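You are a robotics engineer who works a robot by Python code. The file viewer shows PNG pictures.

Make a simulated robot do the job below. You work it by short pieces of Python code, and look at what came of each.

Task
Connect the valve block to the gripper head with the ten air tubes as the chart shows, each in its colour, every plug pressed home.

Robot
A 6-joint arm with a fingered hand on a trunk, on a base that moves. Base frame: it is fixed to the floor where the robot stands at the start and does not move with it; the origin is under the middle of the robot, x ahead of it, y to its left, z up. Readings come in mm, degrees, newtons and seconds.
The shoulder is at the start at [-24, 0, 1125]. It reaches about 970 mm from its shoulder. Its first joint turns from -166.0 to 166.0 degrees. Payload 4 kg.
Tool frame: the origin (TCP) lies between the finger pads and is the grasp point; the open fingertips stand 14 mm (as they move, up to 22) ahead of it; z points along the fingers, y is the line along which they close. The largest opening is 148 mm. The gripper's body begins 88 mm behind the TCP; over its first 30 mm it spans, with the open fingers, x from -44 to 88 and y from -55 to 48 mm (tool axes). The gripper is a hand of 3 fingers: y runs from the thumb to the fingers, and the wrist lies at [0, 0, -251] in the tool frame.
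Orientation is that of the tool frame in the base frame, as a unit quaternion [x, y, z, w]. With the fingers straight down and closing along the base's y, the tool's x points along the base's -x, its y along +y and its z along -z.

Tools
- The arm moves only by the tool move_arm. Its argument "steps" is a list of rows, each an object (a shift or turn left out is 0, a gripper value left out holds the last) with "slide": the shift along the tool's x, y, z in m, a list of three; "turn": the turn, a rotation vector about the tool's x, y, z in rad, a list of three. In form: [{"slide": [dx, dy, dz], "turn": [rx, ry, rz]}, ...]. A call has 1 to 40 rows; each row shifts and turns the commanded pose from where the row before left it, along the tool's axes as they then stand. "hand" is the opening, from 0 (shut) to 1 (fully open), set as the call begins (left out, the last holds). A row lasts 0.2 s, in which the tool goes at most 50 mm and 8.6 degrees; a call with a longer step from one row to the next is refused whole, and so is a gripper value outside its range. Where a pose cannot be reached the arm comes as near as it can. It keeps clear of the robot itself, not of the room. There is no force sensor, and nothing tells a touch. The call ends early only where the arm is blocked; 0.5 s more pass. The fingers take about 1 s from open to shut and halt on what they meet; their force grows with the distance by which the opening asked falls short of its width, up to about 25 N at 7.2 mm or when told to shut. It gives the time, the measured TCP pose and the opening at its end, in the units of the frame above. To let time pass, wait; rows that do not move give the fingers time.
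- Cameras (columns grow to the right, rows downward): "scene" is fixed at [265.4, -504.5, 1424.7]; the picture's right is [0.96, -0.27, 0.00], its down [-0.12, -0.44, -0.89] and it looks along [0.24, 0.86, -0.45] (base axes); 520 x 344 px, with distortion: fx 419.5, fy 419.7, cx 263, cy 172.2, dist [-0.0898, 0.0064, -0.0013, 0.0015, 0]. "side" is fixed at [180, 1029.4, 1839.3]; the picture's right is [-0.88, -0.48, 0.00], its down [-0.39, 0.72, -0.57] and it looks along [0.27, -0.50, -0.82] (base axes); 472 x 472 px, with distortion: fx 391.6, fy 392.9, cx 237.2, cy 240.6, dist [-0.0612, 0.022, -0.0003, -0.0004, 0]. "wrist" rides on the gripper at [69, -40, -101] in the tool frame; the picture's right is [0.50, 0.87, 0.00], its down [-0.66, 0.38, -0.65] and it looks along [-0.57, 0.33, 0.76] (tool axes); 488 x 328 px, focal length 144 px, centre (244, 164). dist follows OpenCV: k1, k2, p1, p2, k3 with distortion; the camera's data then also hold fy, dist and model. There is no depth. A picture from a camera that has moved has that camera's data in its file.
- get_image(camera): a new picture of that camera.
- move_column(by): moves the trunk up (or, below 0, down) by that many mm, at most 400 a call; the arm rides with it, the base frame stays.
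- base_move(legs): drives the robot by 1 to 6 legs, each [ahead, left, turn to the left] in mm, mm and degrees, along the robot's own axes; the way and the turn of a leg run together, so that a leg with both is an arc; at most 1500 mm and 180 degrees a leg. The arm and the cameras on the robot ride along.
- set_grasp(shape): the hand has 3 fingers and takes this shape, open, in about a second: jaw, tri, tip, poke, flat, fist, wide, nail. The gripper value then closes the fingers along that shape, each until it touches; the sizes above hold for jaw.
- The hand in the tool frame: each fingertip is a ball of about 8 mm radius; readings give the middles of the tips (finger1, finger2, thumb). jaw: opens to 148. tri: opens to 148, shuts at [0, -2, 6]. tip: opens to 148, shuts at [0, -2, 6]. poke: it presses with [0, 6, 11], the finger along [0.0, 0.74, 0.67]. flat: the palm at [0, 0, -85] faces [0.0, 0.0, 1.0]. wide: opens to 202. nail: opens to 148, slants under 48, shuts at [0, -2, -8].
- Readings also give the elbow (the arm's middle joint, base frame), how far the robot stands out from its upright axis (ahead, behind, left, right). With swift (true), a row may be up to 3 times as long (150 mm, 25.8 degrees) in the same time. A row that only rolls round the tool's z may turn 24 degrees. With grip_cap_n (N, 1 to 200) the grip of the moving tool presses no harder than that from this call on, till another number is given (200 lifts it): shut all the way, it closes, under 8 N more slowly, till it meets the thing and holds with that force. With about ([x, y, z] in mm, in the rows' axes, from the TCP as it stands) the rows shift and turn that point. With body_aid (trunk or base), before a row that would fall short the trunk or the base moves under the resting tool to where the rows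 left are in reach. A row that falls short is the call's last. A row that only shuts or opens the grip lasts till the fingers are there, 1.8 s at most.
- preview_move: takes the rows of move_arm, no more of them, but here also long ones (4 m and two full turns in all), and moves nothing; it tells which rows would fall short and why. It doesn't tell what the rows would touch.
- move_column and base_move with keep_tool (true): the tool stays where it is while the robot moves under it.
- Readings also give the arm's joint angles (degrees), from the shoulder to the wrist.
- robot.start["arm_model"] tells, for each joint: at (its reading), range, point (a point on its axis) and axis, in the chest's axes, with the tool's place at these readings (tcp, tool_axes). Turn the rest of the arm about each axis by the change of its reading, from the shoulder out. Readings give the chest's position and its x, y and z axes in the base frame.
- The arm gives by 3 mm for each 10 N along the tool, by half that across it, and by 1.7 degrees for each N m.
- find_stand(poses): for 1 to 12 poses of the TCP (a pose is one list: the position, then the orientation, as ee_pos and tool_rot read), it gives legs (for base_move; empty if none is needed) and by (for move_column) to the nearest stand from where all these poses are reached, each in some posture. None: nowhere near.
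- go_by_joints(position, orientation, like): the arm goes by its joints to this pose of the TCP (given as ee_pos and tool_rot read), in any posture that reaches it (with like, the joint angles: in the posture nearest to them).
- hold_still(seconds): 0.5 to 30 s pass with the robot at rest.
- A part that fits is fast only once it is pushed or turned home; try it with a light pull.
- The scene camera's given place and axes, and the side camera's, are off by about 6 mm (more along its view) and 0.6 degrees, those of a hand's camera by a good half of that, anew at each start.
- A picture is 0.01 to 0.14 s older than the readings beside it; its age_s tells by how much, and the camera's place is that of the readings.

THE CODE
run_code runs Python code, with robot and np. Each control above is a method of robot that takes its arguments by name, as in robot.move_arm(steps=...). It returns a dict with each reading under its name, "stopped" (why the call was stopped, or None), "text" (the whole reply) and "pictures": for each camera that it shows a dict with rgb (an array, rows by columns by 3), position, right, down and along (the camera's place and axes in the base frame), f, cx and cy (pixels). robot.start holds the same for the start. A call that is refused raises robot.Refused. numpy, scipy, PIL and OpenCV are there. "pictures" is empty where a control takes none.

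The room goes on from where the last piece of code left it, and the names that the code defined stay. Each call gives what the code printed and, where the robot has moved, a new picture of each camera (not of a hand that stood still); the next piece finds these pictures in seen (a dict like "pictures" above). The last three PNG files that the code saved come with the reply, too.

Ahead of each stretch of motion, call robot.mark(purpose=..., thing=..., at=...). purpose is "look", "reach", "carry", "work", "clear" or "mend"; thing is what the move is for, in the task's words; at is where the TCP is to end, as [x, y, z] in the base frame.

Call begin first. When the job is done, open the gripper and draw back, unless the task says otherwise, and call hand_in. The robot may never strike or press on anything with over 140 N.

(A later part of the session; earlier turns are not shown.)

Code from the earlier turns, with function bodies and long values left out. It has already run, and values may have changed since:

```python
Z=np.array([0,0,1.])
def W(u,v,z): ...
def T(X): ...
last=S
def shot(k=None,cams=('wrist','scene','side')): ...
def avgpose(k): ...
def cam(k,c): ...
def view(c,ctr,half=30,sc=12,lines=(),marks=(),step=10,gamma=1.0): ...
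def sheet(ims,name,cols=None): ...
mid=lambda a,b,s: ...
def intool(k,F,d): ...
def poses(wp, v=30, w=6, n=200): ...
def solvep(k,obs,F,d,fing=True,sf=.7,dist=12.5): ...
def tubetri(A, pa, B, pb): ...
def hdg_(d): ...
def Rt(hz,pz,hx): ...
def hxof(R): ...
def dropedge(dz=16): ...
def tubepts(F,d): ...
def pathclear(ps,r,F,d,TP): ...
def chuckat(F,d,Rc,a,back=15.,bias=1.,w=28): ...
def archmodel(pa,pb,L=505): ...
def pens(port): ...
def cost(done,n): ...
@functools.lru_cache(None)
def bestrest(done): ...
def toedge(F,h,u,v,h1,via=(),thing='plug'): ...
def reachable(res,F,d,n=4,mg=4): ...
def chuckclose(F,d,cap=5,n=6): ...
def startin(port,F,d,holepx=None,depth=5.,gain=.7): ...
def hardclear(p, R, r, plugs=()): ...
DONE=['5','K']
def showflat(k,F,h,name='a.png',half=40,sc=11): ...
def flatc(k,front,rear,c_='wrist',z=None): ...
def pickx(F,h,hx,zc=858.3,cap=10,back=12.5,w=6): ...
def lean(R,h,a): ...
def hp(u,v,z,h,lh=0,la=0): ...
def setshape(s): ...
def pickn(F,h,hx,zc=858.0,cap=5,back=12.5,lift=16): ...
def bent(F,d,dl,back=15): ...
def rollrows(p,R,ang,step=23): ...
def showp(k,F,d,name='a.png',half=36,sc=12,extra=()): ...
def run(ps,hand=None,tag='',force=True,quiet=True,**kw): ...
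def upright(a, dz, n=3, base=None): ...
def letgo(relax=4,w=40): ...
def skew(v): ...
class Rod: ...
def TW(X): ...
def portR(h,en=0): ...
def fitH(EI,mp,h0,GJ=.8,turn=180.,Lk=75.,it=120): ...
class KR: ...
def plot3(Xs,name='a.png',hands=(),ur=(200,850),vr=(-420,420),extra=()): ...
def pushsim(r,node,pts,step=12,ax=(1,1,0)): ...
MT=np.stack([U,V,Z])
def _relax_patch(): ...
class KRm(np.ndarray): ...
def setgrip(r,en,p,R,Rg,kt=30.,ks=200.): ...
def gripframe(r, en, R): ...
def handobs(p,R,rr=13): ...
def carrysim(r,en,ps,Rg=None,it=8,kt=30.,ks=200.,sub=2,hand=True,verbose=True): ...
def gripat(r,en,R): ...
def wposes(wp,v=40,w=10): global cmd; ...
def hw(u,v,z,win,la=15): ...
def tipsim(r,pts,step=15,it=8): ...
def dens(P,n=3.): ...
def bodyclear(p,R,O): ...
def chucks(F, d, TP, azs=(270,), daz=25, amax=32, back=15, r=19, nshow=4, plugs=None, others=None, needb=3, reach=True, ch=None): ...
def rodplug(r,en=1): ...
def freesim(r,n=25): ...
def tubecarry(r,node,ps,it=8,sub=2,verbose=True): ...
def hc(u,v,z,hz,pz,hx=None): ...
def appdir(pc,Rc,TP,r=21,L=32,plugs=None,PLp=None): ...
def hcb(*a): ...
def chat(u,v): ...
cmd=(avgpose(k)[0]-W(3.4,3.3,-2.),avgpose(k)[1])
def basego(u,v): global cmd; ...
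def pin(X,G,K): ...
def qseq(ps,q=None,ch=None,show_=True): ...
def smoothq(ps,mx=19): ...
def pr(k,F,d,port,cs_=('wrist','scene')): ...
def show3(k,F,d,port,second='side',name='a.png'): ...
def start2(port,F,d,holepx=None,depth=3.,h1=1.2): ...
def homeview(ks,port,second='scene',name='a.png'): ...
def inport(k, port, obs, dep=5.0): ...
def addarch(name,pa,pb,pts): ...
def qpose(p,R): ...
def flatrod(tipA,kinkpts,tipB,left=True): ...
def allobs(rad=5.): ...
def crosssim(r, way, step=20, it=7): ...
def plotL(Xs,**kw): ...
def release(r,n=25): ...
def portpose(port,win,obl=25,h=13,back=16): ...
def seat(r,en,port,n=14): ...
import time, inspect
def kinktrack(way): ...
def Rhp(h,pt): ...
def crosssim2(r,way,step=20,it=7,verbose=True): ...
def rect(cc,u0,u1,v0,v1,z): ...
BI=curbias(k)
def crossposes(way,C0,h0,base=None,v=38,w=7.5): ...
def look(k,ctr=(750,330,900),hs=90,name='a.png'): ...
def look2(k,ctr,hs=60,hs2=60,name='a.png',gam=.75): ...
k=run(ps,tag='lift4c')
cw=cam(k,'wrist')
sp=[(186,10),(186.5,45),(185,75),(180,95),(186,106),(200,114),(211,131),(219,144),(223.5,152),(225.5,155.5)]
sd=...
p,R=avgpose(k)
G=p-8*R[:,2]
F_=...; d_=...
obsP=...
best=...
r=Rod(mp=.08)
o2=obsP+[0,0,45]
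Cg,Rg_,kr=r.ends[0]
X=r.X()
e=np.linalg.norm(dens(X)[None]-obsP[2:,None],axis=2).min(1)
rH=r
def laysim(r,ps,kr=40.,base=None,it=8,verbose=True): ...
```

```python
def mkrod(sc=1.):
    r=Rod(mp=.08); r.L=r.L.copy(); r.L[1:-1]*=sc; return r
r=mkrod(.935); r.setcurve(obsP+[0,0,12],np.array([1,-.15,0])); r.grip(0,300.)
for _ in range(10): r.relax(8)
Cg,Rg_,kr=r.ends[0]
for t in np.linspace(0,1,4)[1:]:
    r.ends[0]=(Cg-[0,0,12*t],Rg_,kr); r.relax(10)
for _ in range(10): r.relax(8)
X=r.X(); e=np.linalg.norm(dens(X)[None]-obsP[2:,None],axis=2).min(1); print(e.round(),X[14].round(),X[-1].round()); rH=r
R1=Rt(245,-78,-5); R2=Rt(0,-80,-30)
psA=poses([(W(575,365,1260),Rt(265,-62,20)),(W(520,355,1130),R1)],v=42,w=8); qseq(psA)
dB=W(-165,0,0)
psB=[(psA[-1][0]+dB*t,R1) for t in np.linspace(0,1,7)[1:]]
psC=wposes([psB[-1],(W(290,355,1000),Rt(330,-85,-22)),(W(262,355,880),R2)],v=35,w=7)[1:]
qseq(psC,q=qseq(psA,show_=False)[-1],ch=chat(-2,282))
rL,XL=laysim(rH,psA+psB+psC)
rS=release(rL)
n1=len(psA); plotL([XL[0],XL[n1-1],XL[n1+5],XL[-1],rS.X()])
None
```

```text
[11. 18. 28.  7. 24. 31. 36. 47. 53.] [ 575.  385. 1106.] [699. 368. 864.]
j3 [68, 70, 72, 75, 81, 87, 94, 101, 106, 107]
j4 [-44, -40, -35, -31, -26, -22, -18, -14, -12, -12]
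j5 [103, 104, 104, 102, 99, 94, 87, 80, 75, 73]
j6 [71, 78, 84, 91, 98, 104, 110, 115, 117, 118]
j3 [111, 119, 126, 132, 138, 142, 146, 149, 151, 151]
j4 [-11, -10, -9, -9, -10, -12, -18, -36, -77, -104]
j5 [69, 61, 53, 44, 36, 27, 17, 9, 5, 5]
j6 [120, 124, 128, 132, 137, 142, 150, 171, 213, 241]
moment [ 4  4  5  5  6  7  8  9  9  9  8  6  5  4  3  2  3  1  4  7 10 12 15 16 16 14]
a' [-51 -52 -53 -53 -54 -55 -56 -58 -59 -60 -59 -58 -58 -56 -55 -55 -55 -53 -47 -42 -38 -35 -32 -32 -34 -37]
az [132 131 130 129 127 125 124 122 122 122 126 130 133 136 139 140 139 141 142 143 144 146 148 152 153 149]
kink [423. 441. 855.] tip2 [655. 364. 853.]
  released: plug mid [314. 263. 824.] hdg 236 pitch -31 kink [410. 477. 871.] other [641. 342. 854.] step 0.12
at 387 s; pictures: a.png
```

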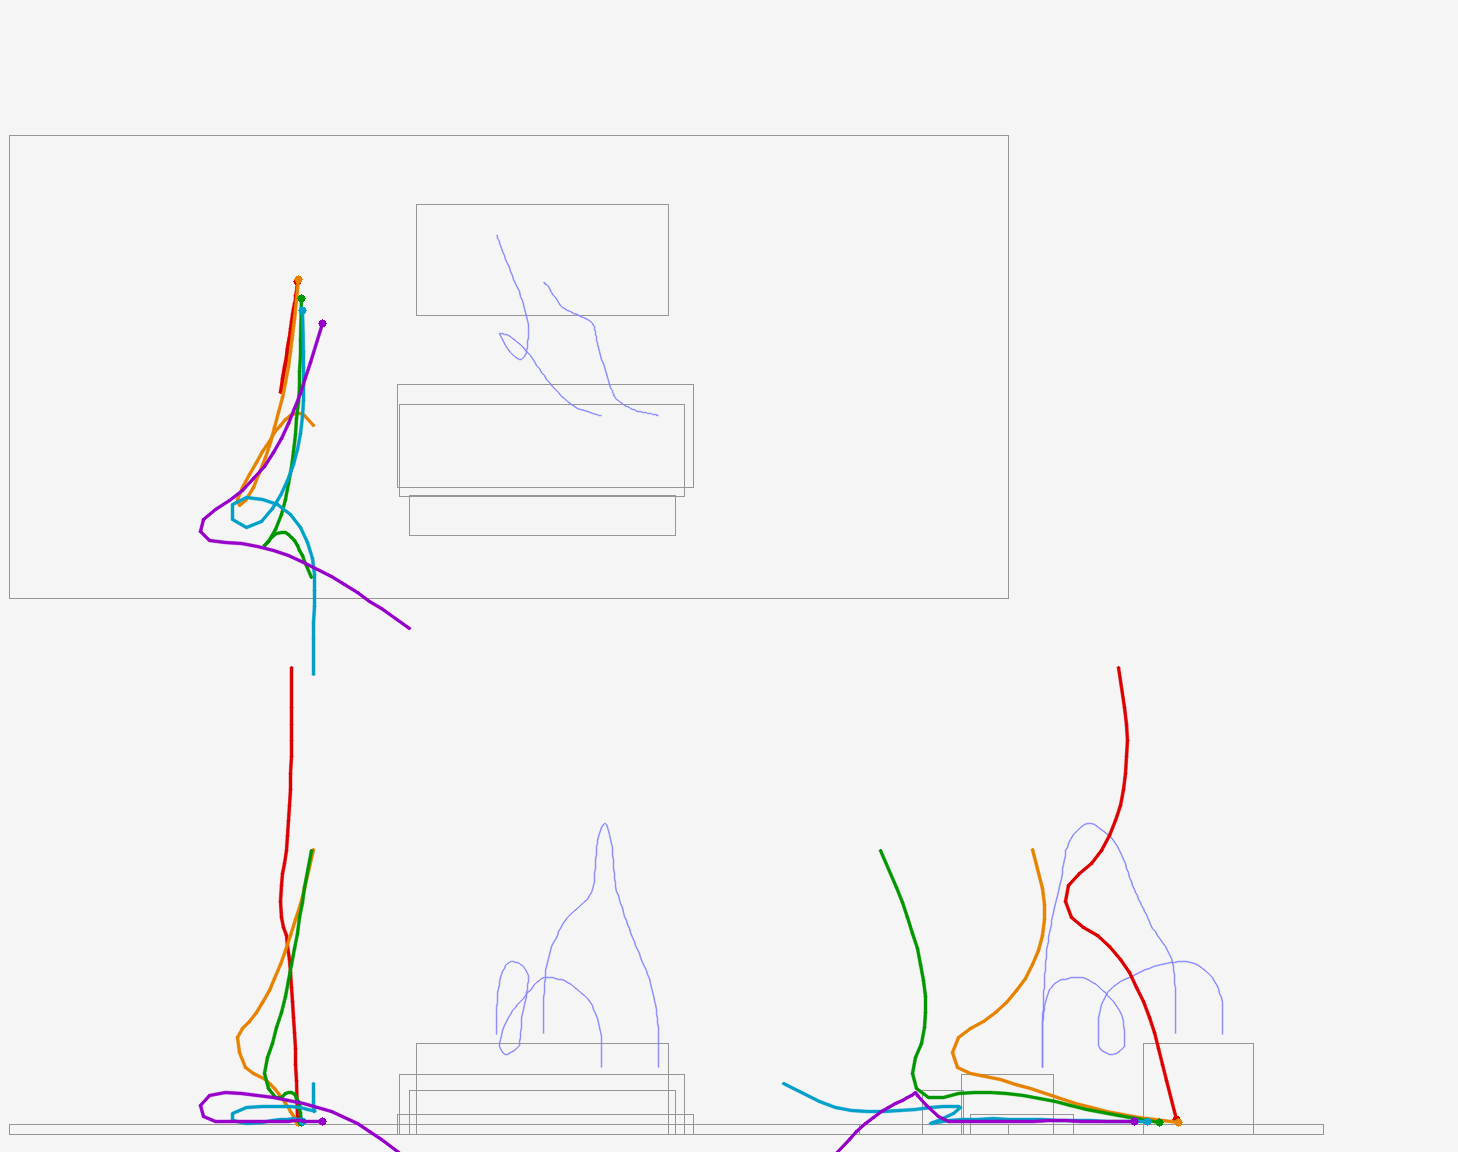

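```python
k=shot()
s_=cam(k,'side'); sc_=cam(k,'scene')
sheet([view(s_,(205,305),30,16,gamma=.8,step=10),view(sc_,(222,152),24,20,gamma=.7,step=10)],'a.png',2)
look2(k,(700,380,1000),80,80,'b.png')
```

```text
at 387 s; pictures: a.png, b.png
```

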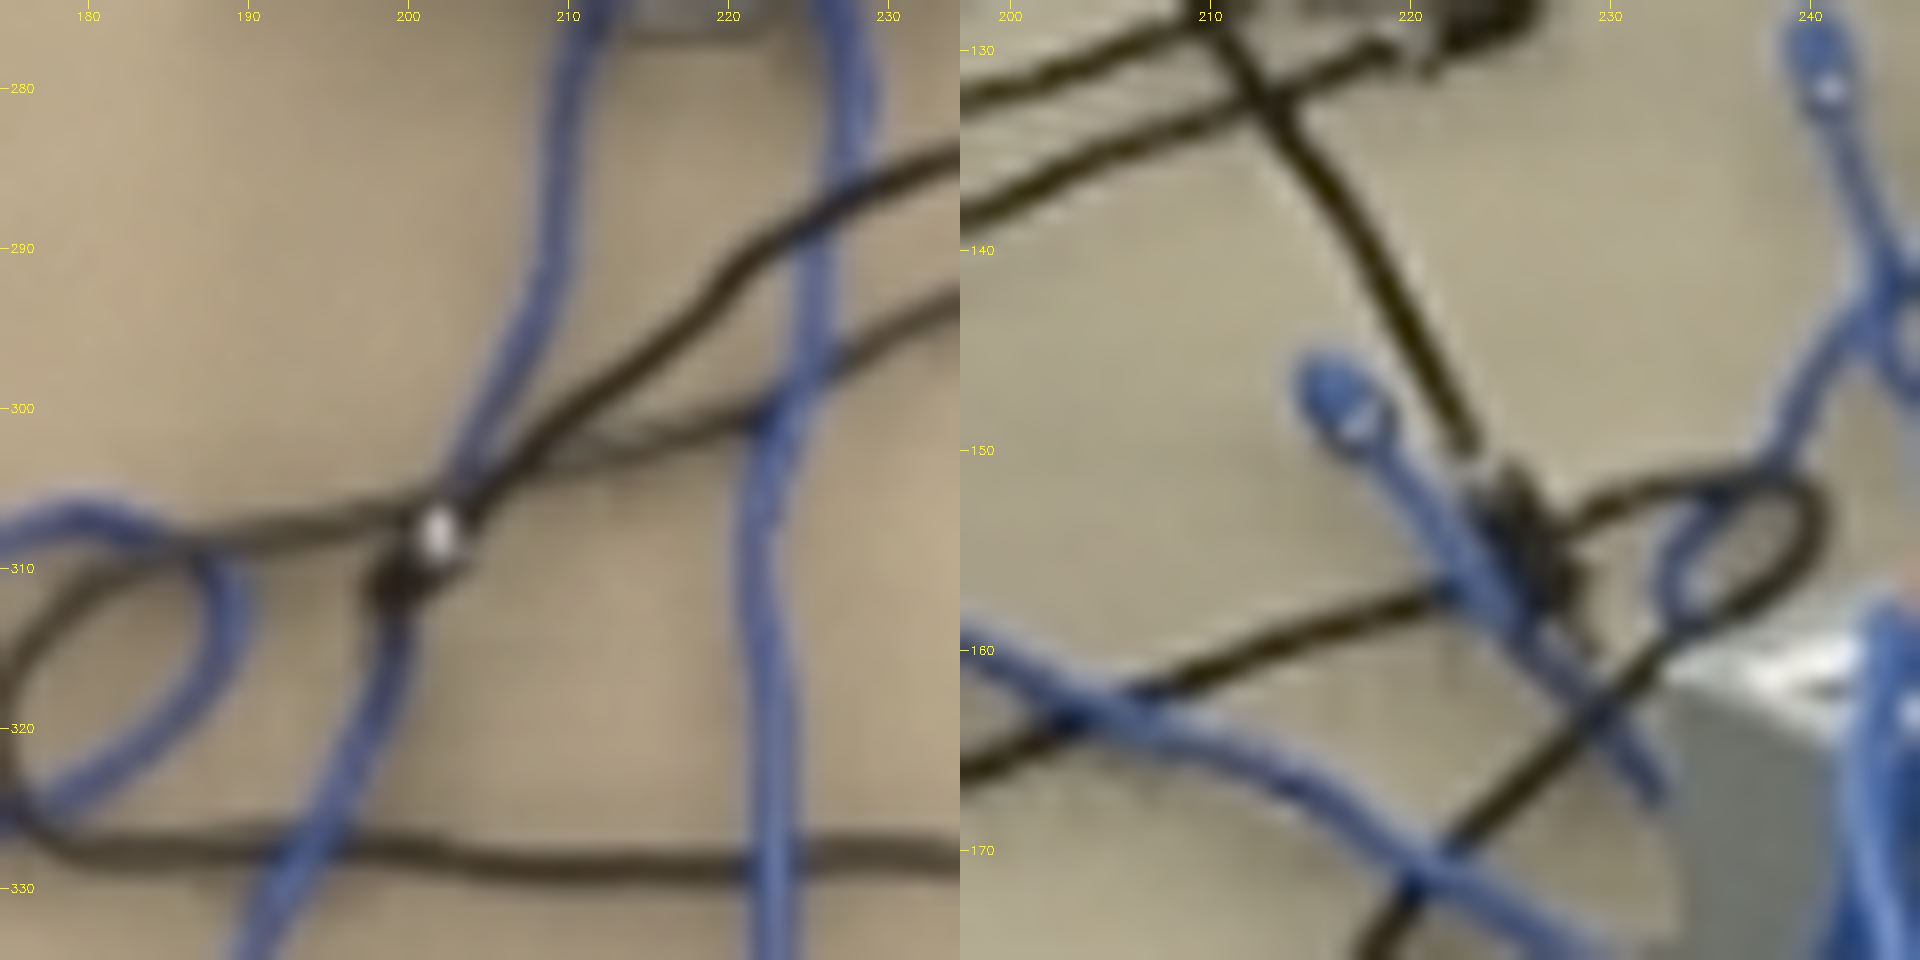

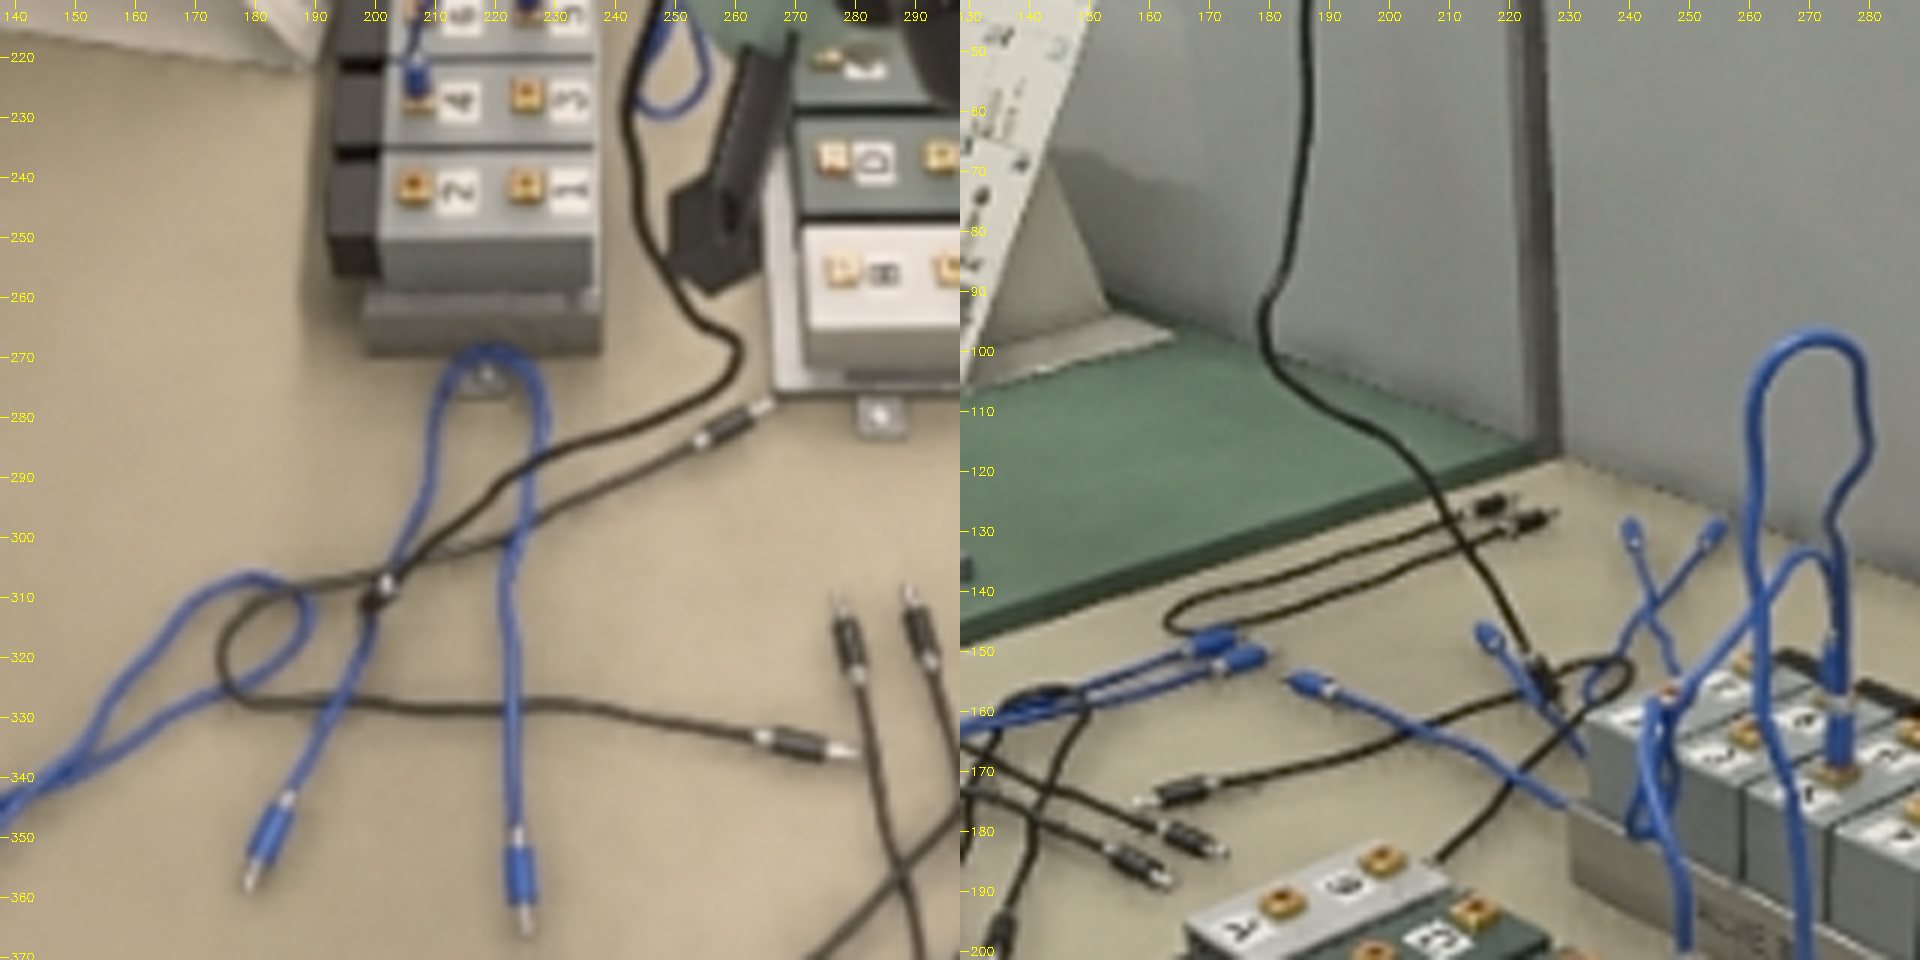

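```python
r=mkrod(.95); r.setcurve(obsP+[0,0,14],np.array([1,-.15,0])); r.grip(0,300.); Cg,Rg_,kr=r.ends[0]
def pin(X,G_,K): G_[-1]+=.1*(X[-1]-np.array([750,360,854.5])); K[-1]+=.1*np.eye(3)
for t in np.linspace(0,1,12):
    r.ends[0]=(Cg-[0,0,14*t],Rg_,kr); r.relax(8,extra=pin)
X=r.X(); e=np.linalg.norm(dens(X)[None]-obsP[2:,None],axis=2).min(1); print(e.round(),X[14].round(),X[-1].round()); rH=r
outs=[]
for name,wps in dict(
  a=[(W(520,365,1270),Rt(262,-60,15)),(W(400,360,1150),Rt(235,-75,-20)),(W(300,358,1000),Rt(235,-88,-45)),(W(262,355,875),Rt(0,-88,-55))],
  b=[(W(540,365,1230),Rt(255,-60,0)),(W(420,360,1100),Rt(225,-75,-35)),(W(300,358,960),Rt(235,-88,-55)),(W(255,355,875),Rt(0,-88,-60))],
  c=[(W(540,340,1230),Rt(255,-60,0)),(W(420,320,1100),Rt(225,-75,-35)),(W(300,340,960),Rt(235,-88,-55)),(W(250,400,875),Rt(0,-88,-60))],
  d=[(W(540,365,1230),Rt(290,-60,55)),(W(420,360,1100),Rt(300,-65,60)),(W(300,358,960),Rt(330,-70,60)),(W(255,355,875),Rt(350,-70,50))]).items():
    ps=poses(wps,v=42,w=8); print(name,len(ps)); rL,XL=laysim(rH,ps); rS=release(rL); outs.append(plotL([XL[len(XL)//3],XL[2*len(XL)//3],XL[-1],rS.X()],name=None)[250:720,100:560])
sheet(outs,'a.png',4)
```

```text
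[10.  6.  8.  4.  2.  2.  5.  2.  2.] [ 607.  380. 1092.] [750. 360. 855.]
a 19
moment [ 4  4  4  4  4  4  4  4  4  4  4  2  5  8 11 12 13 13 14]
a' [-51 -52 -52 -53 -54 -54 -55 -55 -55 -55 -55 -51 -45 -41 -37 -35 -35 -36 -34]
az [133 132 132 132 132 132 132 133 134 134 135 138 139 139 140 142 141 140 138]
kink [450. 422. 866.] tip2 [677. 361. 853.]
  released: plug mid [304. 268. 811.] hdg 232 pitch -36 kink [426. 471. 866.] other [661. 331. 854.] step 0.08
b 20
moment [ 4  4  5  6  6  7  7  7  7  7  6  4  4  7 10 12 13 13 13 13]
a' [-51 -51 -52 -52 -53 -54 -55 -56 -57 -57 -57 -53 -47 -42 -38 -35 -34 -34 -35 -35]
az [132 131 129 128 127 126 125 125 127 128 130 134 135 136 137 139 141 140 139 138]
kink [451. 401. 867.] tip2 [679. 353. 853.]
  released: plug mid [298. 253. 792.] hdg 231 pitch -45 kink [418. 446. 870.] other [662. 322. 854.] step 0.05
c 20
moment [ 4  5  5  6  6  7  7  7  7  6  6  4  6  9 12 15 17 19 19 19]
a' [-51 -51 -52 -52 -53 -54 -56 -57 -57 -57 -57 -51 -44 -39 -35 -31 -28 -26 -25 -25]
az [132 131 129 127 126 125 125 126 127 129 131 134 135 135 137 139 141 142 142 139]
kink [437. 351. 848.] tip2 [680. 353. 853.]
  released: plug mid [321. 429. 723.] hdg 130 pitch -82 kink [362. 397. 970.] other [603. 419. 852.] step 0.23
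d 16
moment [ 3  4  4  3  3  2  2  3 10 12 14 15 15 14 13 12]
a' [-51 -52 -52 -53 -53 -54 -55 -54 -45 -39 -36 -34 -33 -34 -36 -37]
az [133 133 133 133 135 136 139 148 160 158 157 156 154 152 151 151]
kink [430. 413. 866.] tip2 [673. 411. 853.]
  released: plug mid [316. 510. 725.] hdg 129 pitch -78 kink [373. 434. 958.] other [623. 440. 853.] step 0.06
at 387 s; pictures: a.png
```

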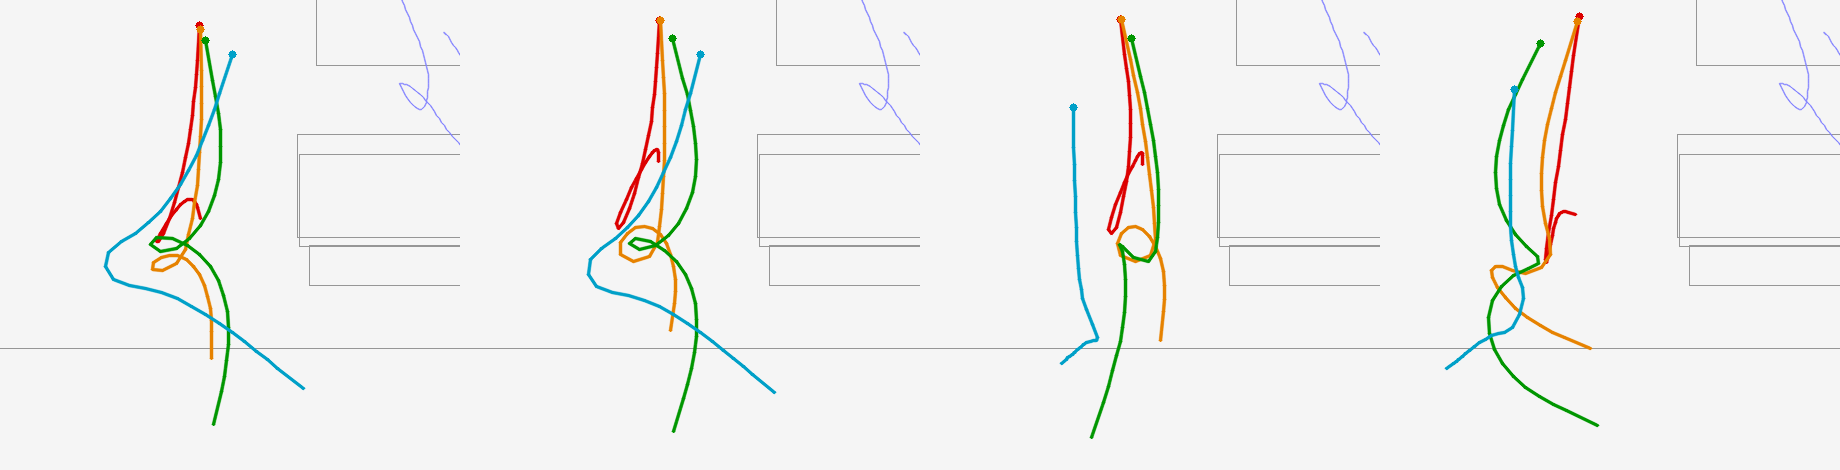

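```python
import io,contextlib
def quiet(f,*a,**k_):
    with contextlib.redirect_stdout(io.StringIO()): return f(*a,**k_)
def laytry(x,kr=120.):
    u1,v1,z1,u2,v2,z2,u3,v3,hz,pz,hx=x
    Rf=Rt(hz,pz,hx); R0_=cmd[1]
    wps=[(W(u1,v1,z1),Rt(255,-65,(hx+20)/2)),(W(u2,v2,z2),mid(Rt(240,-80,hx),Rf,.55)),(W(u3,v3,868),Rf)]
    ps=poses(wps,v=42,w=8); rL,XL=laysim(rH,ps,kr=kr,verbose=False,it=6); m=np.linalg.norm(rL.M[0][0]); rS=quiet(release,rL,14)
    X=rS.X(); dd=-rS.R[0][:,2]; pm=X[0]-26*dd; jump=np.linalg.norm((X-XL[-1])[:,:2],axis=1).max()
    return dict(x=x,ps=ps,rL=rL,XL=XL,rS=rS,pm=pm,h=np.degrees(np.arctan2(dd[1],dd[0]))%360,pt=np.degrees(np.arcsin(dd[2])),jump=jump,m=m,kink=X[14],tip=X[-1])
rng=np.random.default_rng(0); res=[]; t0=time.time()
while time.time()-t0<50:
    x=[rng.uniform(470,600),rng.uniform(300,440),rng.uniform(1170,1290),rng.uniform(310,430),rng.uniform(260,400),rng.uniform(960,1090),rng.uniform(245,290),rng.uniform(230,380),rng.uniform(-20,70),rng.uniform(-85,-50),rng.uniform(-70,-20)]
    res.append(laytry(x))
sc_f=lambda o: o['jump']+3*max(0,o['pm'][0]-285)+2*max(0,800-o['pm'][2])+2*o['m']+max(0,o['kink'][2]-865)
res.sort(key=sc_f); print(len(res))
for o in res[:8]: print(np.round(o['x']).astype(int),'|',o['pm'].round(),round(o['h']),round(o['pt']),'jump',round(o['jump']),'m',round(o['m']),o['kink'].round(),o['tip'].round())
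sheet([plotL([o['XL'][len(o['XL'])//3],o['XL'][2*len(o['XL'])//3],o['XL'][-1],o['rS'].X()],name=None)[250:720,100:560] for o in res[:4]],'a.png',4)
```

```text
51
[ 571  422 1208  371  343 1054  252  272   46  -65  -25] | [293. 257. 796.] 228 -42 jump 42 m 10 [426. 448. 864.] [685. 354. 854.]
[ 598  418 1221  428  396 1025  279  367   23  -55  -35] | [305. 339. 831.] 218 -23 jump 39 m 5 [474. 519. 859.] [701. 364. 854.]
[ 599  433 1225  401  330 1029  280  292   46  -60  -23] | [308. 272. 830.] 227 -24 jump 31 m 6 [449. 476. 859.] [699. 361. 854.]
[ 591  396 1269  418  342  965  277  315   54  -66  -29] | [304. 293. 828.] 226 -27 jump 33 m 12 [449. 490. 864.] [688. 357. 854.]
[ 589  318 1179  318  382 1042  267  255   41  -74  -34] | [301. 222. 811.] 227 -36 jump 47 m 15 [429. 420. 867.] [685. 326. 854.]
[ 553  395 1237  356  347 1037  260  275   29  -64  -39] | [302. 235. 813.] 231 -35 jump 62 m 8 [427. 440. 863.] [686. 348. 854.]
[ 577  367 1198  406  389  995  269  296   64  -84  -33] | [300. 272. 812.] 225 -35 jump 38 m 24 [439. 465. 865.] [685. 344. 854.]
[ 547  397 1186  348  360 1077  260  266   54  -65  -46] | [300. 231. 813.] 231 -34 jump 54 m 15 [430. 434. 862.] [689. 343. 854.]
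at 387 s; pictures: a.png
```

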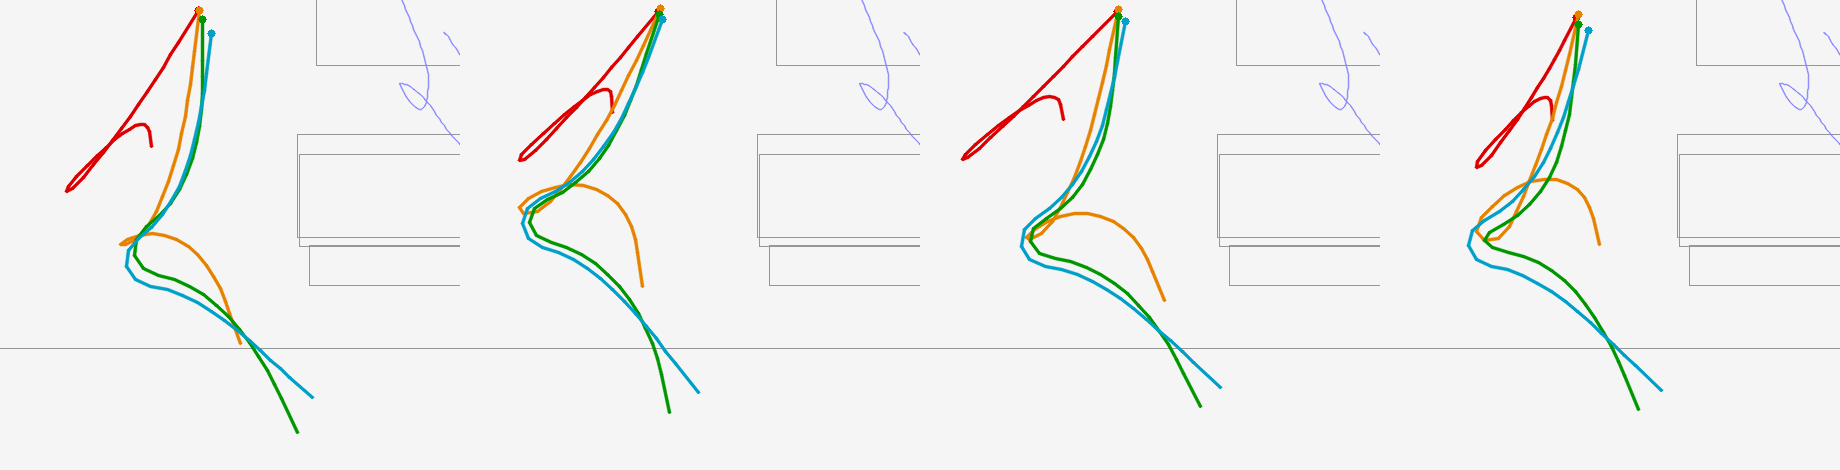

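```python
def seq(a,RA,db,c1_,c2_,Rf,kr=120.):
    psA=poses([(W(*a),RA)],v=42,w=8); psB=[(psA[-1][0]+W(db,0,0)*t,RA) for t in np.linspace(0,1,10)[1:]]
    psC=wposes([psB[-1],(W(*c1_),mid(RA,Rf,.55)),(W(*c2_),Rf)],v=32,w=7)[1:]
    rL,XL=laysim(rH,psA+psB+psC,kr=kr); rS=release(rL); return psA,psB,psC,XL,rS,rL
outs=[]
for a,c2_ in (((610,425,1130),(252,330,868)),((640,440,1100),(250,345,868)),((640,420,1060),(248,350,868))):
    psA,psB,psC,XL,rS,rL=seq(a,Rt(250,-70,-10),-310,(280,385,975),c2_,Rt(36,-62,-32))
    qa=qseq(psA,show_=False); print(qa[-1].round()); qseq(psC,q=qa[-1],ch=chat(163-310,282)); n1=len(psA)
    outs.append(plotL([XL[n1-1],XL[n1+8],XL[-1],rS.X()],name=None)[150:,100:560])
sheet(outs,'a.png',3)
```

```text
moment [ 5  6  8  9 10 11 12 12 12 12 11 10  8  6  4  3  2  2  2  3  2  6  9 11 13 13 13 11 10  9]
a' [-52 -52 -52 -52 -52 -52 -52 -52 -52 -52 -53 -53 -54 -53 -53 -53 -53 -53 -53 -53 -51 -49 -48 -47 -46 -46 -47 -48 -49 -49]
az [137 136 135 134 133 133 132 132 131 132 132 134 135 137 138 140 140 140 140 140 142 142 143 143 144 145 144 142 140 139]
kink [385. 488. 865.] tip2 [610. 373. 854.]
  released: plug mid [315. 292. 785.] hdg 249 pitch -50 kink [369. 502. 878.] other [600. 360. 854.] step 0.05
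[-26.  21.  81. -17.  86. 129.]
j3 [85, 92, 99, 106, 113, 119, 125, 130, 135, 137, 138]
j4 [-16, -14, -12, -10, -7, -2, 10, 43, 102, 120, 124]
j5 [82, 72, 62, 52, 41, 30, 20, 12, 13, 19, 22]
j6 [130, 132, 132, 132, 131, 126, 115, 81, 21, 1, -4]
moment [ 5  7  8 10 11 12 12 12 12 12 11 10  8  7  5  3  1  1  1  2  6  8  9  9  9  9  8  7  7]
a' [-52 -52 -52 -52 -52 -52 -51 -51 -51 -51 -51 -52 -53 -53 -53 -52 -52 -52 -52 -51 -50 -49 -48 -48 -48 -48 -48 -49 -49]
az [137 136 135 133 133 132 132 132 132 132 133 134 135 136 138 139 140 141 141 142 144 143 143 143 143 142 140 139 139]
kink [432. 500. 871.] tip2 [655. 357. 854.]
  released: plug mid [298. 318. 792.] hdg 231 pitch -45 kink [421. 509. 870.] other [645. 347. 854.] step 0.01
[-26.  27.  75. -17.  86. 130.]
j3 [81, 91, 101, 109, 117, 124, 130, 135, 138, 139]
j4 [-16, -14, -11, -8, -4, 6, 34, 101, 123, 128]
j5 [80, 68, 57, 46, 34, 22, 12, 12, 18, 21]
j6 [131, 132, 132, 131, 128, 119, 90, 23, 0, -6]
moment [ 5  7  9 11 12 13 14 14 14 13 11  9  8  6  5  4  3  3  3  3  3  3  2  3  3  4  5  6  8]
a' [-52 -52 -52 -52 -52 -52 -52 -52 -52 -52 -52 -51 -51 -51 -50 -50 -50 -50 -50 -51 -51 -51 -51 -51 -50 -50 -50 -49 -48]
az [137 136 134 133 132 131 130 130 130 131 132 134 135 137 138 139 140 141 142 142 142 142 142 141 141 140 139 139 138]
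kink [460. 489. 856.] tip2 [692. 336. 854.]
  released: plug mid [287. 332. 796.] hdg 218 pitch -42 kink [452. 496. 864.] other [677. 335. 854.] step 0.01
[-24.  28.  81. -18.  79. 129.]
j3 [86, 95, 103, 111, 119, 126, 132, 136, 138, 139]
j4 [-16, -14, -11, -8, -2, 10, 46, 108, 126, 130]
j5 [74, 64, 54, 43, 31, 20, 11, 13, 19, 21]
j6 [130, 132, 132, 131, 127, 116, 79, 16, -2, -7]
at 387 s; pictures: a.png
```

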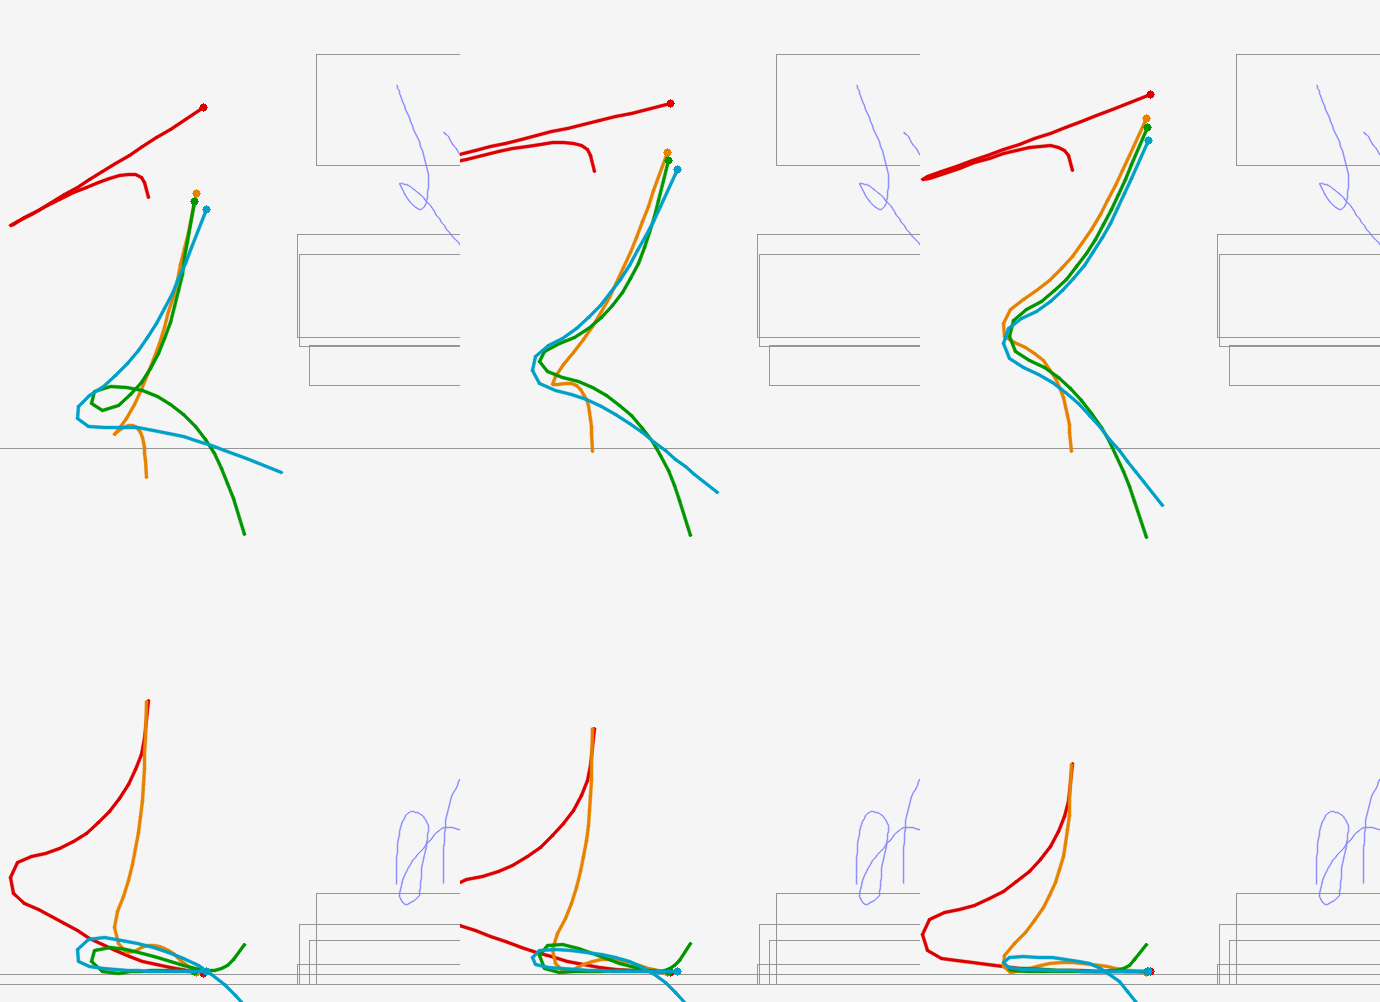

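```python
outs=[]
for RA,Rf,a in ((Rt(90,-82,5),Rt(48,-62,-28),(630,410,1070)),(Rt(90,-88,-10),Rt(48,-64,-28),(625,410,1070)),(Rt(70,-72,0),Rt(50,-62,-28),(630,410,1070))):
    psA,psB,psC,XL,rS,rL=seq(a,RA,-310,(275,380,965),(248,345,868),Rf)
    qa=qseq(psA,show_=False); print(qa[-1].round()); qseq(psC,q=qa[-1],ch=chat(163-310,282)); n1=len(psA)
    outs.append(plotL([XL[n1-1],XL[n1+8],XL[-1],rS.X()],name=None)[150:,100:560])
sheet(outs,'a.png',3)
```

```text
moment [ 5  6  8  8  9  9  9  8  8  8  7  6  6  5  4  4  5  5  5  4  5  6  6  5  4  5  7 10]
a' [-52 -52 -52 -52 -52 -52 -53 -53 -53 -53 -53 -54 -54 -54 -54 -53 -53 -53 -53 -52 -51 -50 -50 -50 -50 -50 -50 -48]
az [137 136 135 135 134 134 135 135 135 135 136 137 138 140 141 143 144 144 144 144 144 144 143 142 141 139 137 136]
kink [425. 522. 859.] tip2 [655. 369. 854.]
  released: plug mid [298. 330. 792.] hdg 234 pitch -45 kink [420. 524. 869.] other [647. 366. 854.] step 0.01
[-12.  15.  97.   7.  59.  93.]
j3 [101, 108, 115, 121, 126, 130, 134, 135, 136]
j4 [9, 14, 20, 28, 42, 62, 87, 101, 106]
j5 [55, 47, 39, 31, 25, 21, 21, 22, 23]
j6 [93, 92, 89, 83, 71, 52, 28, 15, 10]
moment [ 5  6  8  9 10 10 11 11 11 10 10  9  8  7  5  3  2  2  3  3  3  5  6  6  6  5  5  7 10]
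a' [-52 -52 -52 -52 -52 -52 -52 -52 -53 -53 -53 -53 -54 -54 -54 -53 -53 -53 -52 -52 -52 -50 -49 -49 -49 -50 -50 -49 -48]
az [137 136 135 134 133 133 133 133 133 133 133 134 135 137 138 139 141 142 143 143 143 144 144 143 142 141 140 138 137]
kink [439. 509. 859.] tip2 [665. 353. 854.]
  released: plug mid [294. 330. 793.] hdg 228 pitch -44 kink [433. 513. 868.] other [655. 348. 854.] step 0.00
[-15.  15.  97.   0.  60. 115.]
j3 [101, 108, 114, 120, 125, 129, 133, 135, 135]
j4 [2, 5, 11, 18, 31, 52, 81, 96, 102]
j5 [56, 47, 39, 31, 24, 19, 18, 20, 21]
j6 [114, 112, 108, 101, 88, 67, 38, 21, 16]
moment [5 6 7 8 8 8 8 8 8 7 7 7 7 7 7 7 7 7 7 7 7 5 4 5 6 6 5 5 6 9]
a' [-52 -52 -52 -53 -53 -53 -53 -53 -53 -53 -54 -54 -54 -54 -55 -55 -55 -55 -55 -54 -54 -53 -51 -50 -49 -49 -49 -50 -50 -48]
az [137 136 135 135 135 135 135 135 136 136 136 137 137 137 138 139 141 142 144 144 144 144 144 143 143 142 141 139 138 137]
kink [423. 521. 862.] tip2 [653. 374. 854.]
  released: plug mid [300. 328. 791.] hdg 236 pitch -45 kink [416. 524. 869.] other [644. 368. 854.] step 0.00
[ -7.  11. 105.  20.  50.  85.]
j3 [108, 114, 119, 124, 128, 131, 134, 135, 135]
j4 [22, 26, 33, 42, 54, 70, 88, 99, 102]
j5 [47, 40, 34, 29, 25, 22, 22, 23, 24]
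j6 [85, 82, 78, 71, 60, 44, 27, 17, 14]
at 387 s; pictures: a.png
```

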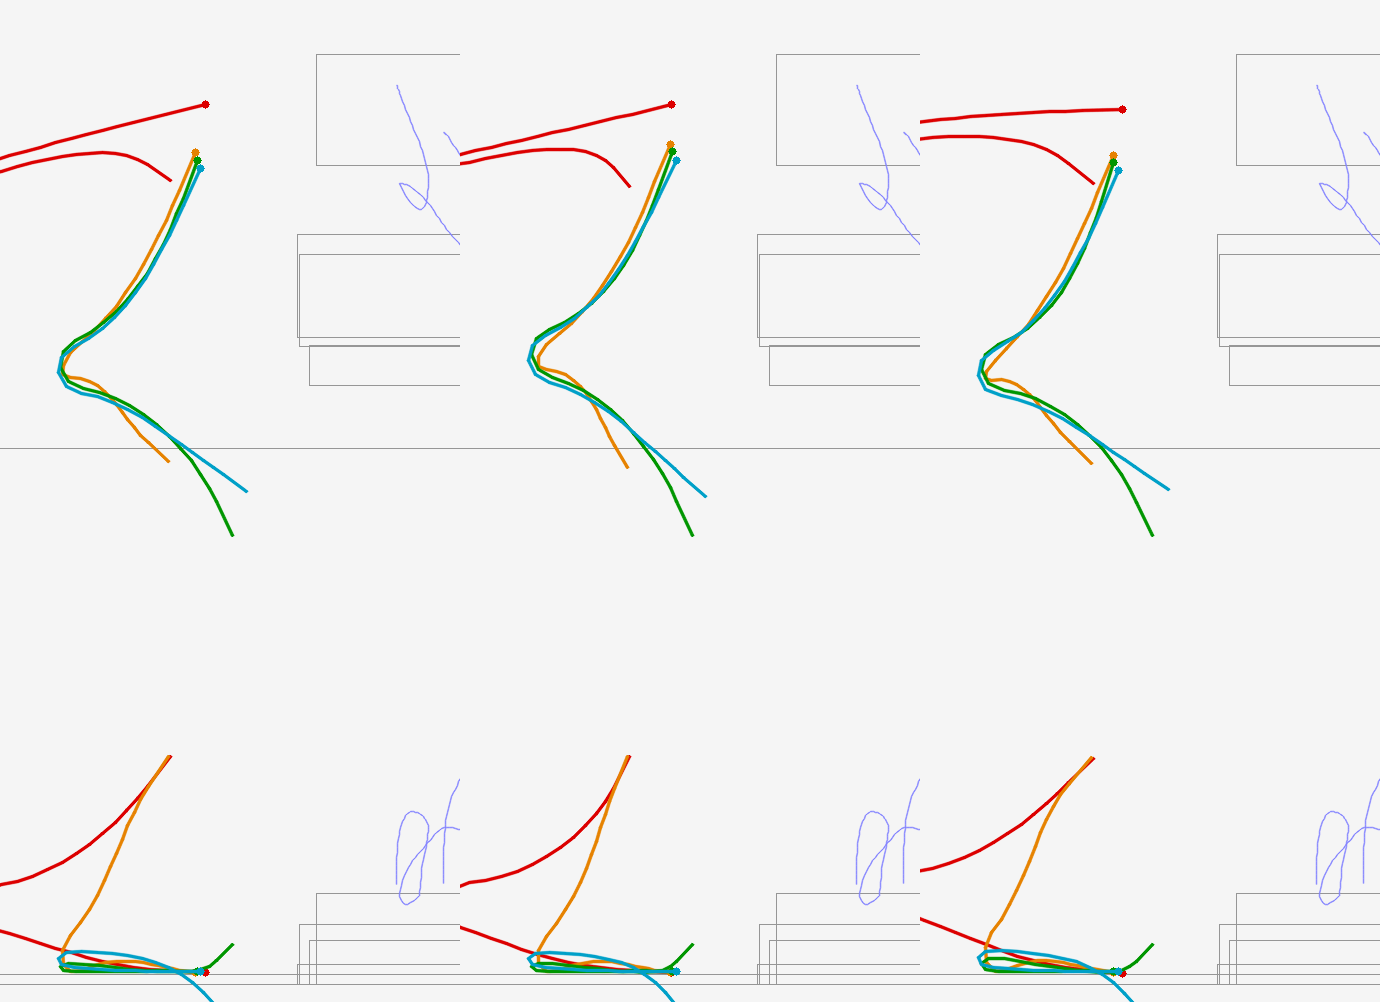

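```python
RA=Rt(90,-86,-12); Rf=Rt(45,-63,-30)
psA=poses([(W(638,400,1052),RA)],v=42,w=8)
robot.mark(purpose='carry',thing='black tube for 2-F, plug to the front edge of the table',at=[float(x) for x in W(248,345,868)])
k=run(psA,tag='layA')
if last['grip_width']>10:
    k=basego(163-310,285)
look2(k,(480,420,930),110,110)
```

```text
t=390.1 stop: None TCP(uvz) [ 643.72  401.66 1051.3 ] err(uvz) [ 5.72  1.66 -0.7 ] rot [-0.02 -0.15 -0.15] w 12.8 [[12.2, 6.9, -8.3], [-9.0, 5.8, -10.6], [-0.5, -15.0, -9.0]] q [-12.  18.  95.   3.  58. 113.]
t=392.6 stop: None TCP(uvz) [ 337.98  406.73 1051.  ] err(uvz) [-300.02    6.73   -1.  ] rot [ 0.05 -0.3  -0.04] w 13.0 [[12.2, 6.9, -8.3], [-9.4, 5.6, -9.5], [-0.5, -15.0, -9.0]] q [-12.  18.  95.   3.  58. 113.]
base [-145.47  285.75] 29.4 [581.0, 278.0, 364.0, 260.0] [-310.2, 153.4, 1129.2]
at 393 s; pictures: scene, wrist, side, a.png
```

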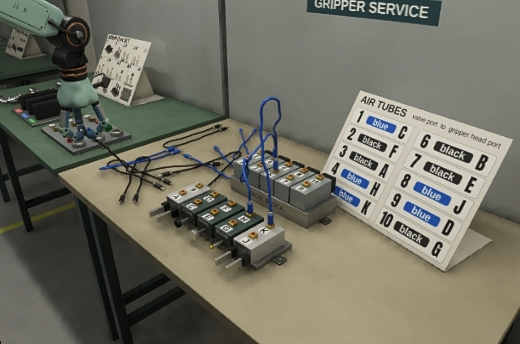

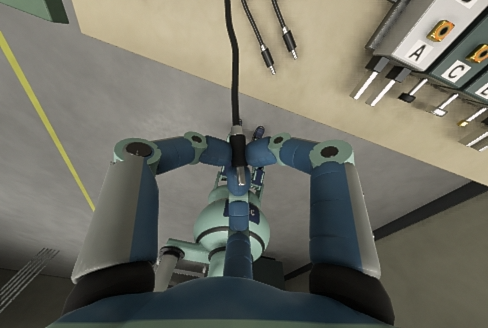

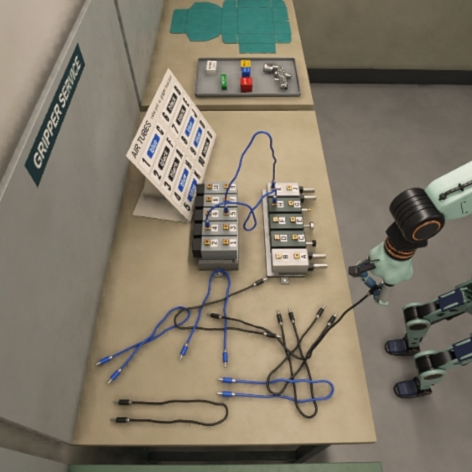

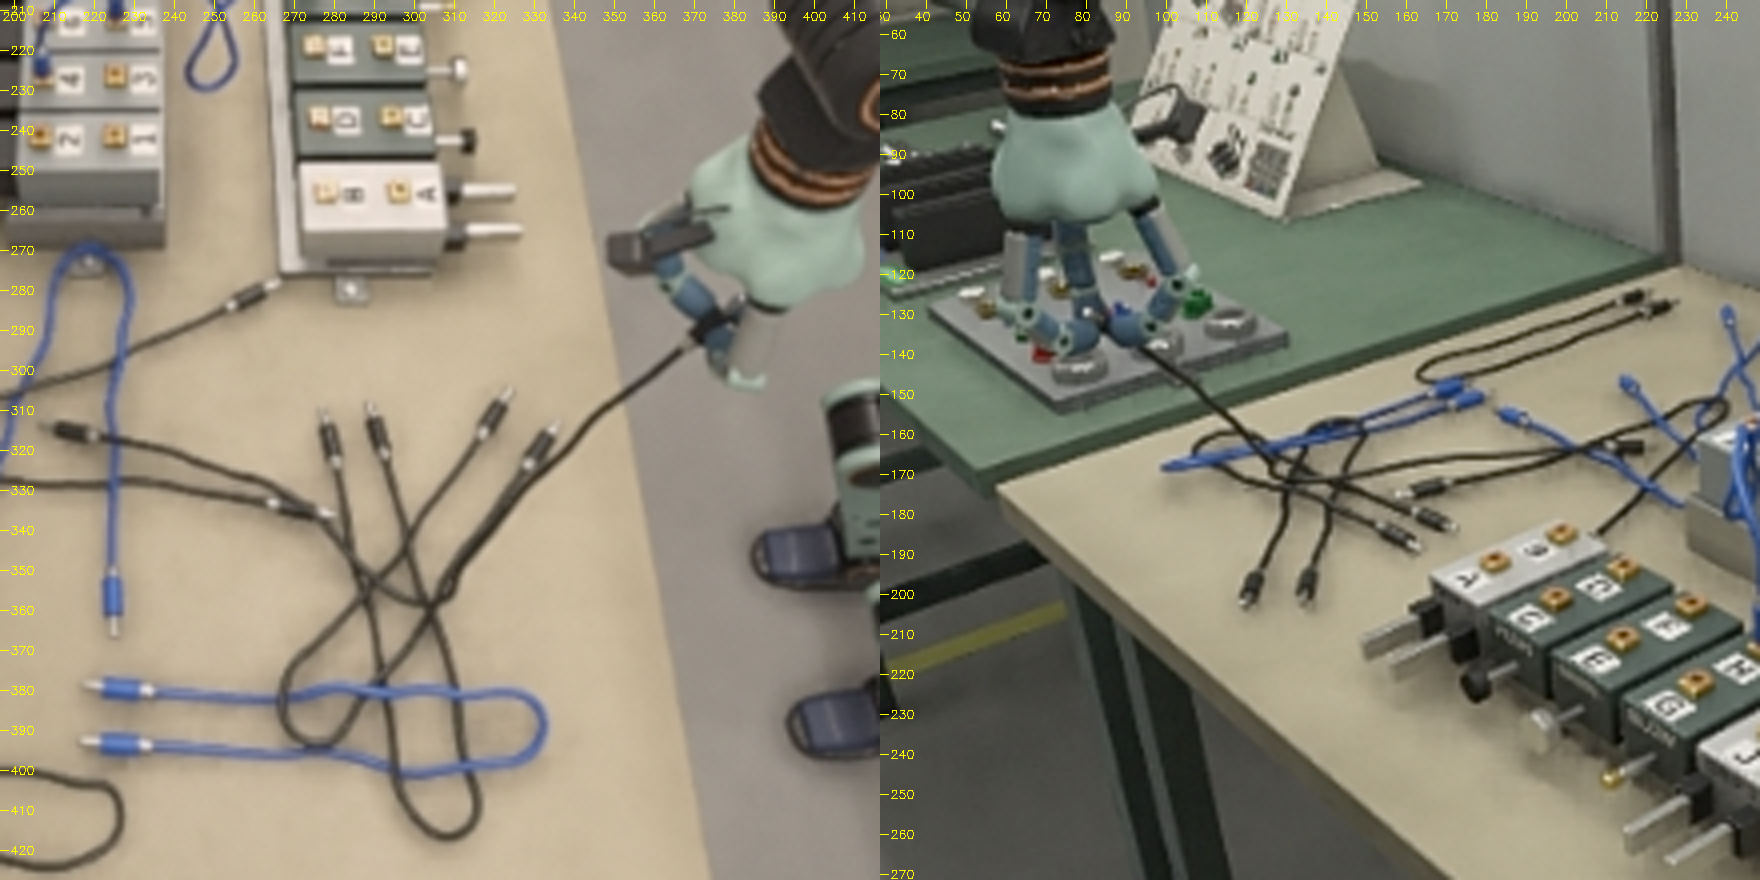

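```python
psC=smoothq(poses([(W(277,378,960),mid(RA,Rf,.55)),(W(252,338,870),Rf)],v=32,w=7)); qseq(psC)
print(min(hardclear(p+BI,R,16,DONE) for p,R in psC))
k=run(psC,tag='layC'); look2(k,(430,400,860),96,96)
```

```text
j3 [101, 108, 115, 122, 127, 129, 131, 133, 134, 136, 136]
j4 [4, 8, 14, 22, 37, 47, 60, 74, 88, 102, 106]
j5 [53, 45, 37, 29, 22, 20, 18, 18, 18, 21, 22]
j6 [112, 110, 106, 98, 84, 73, 60, 46, 31, 16, 11]
60.03175447830998
t=395.6 stop: None TCP(uvz) [256.55 340.28 869.4 ] err(uvz) [ 4.55  2.28 -0.6 ] rot [-0.04  0.23  0.14] w 12.2 [[12.2, 6.9, -8.3], [-9.6, 4.0, -9.5], [0.4, -14.3, -7.7]] q [  4.  25. 135. 105.  21.  13.]
at 396 s; pictures: scene, wrist, side, a.png
```

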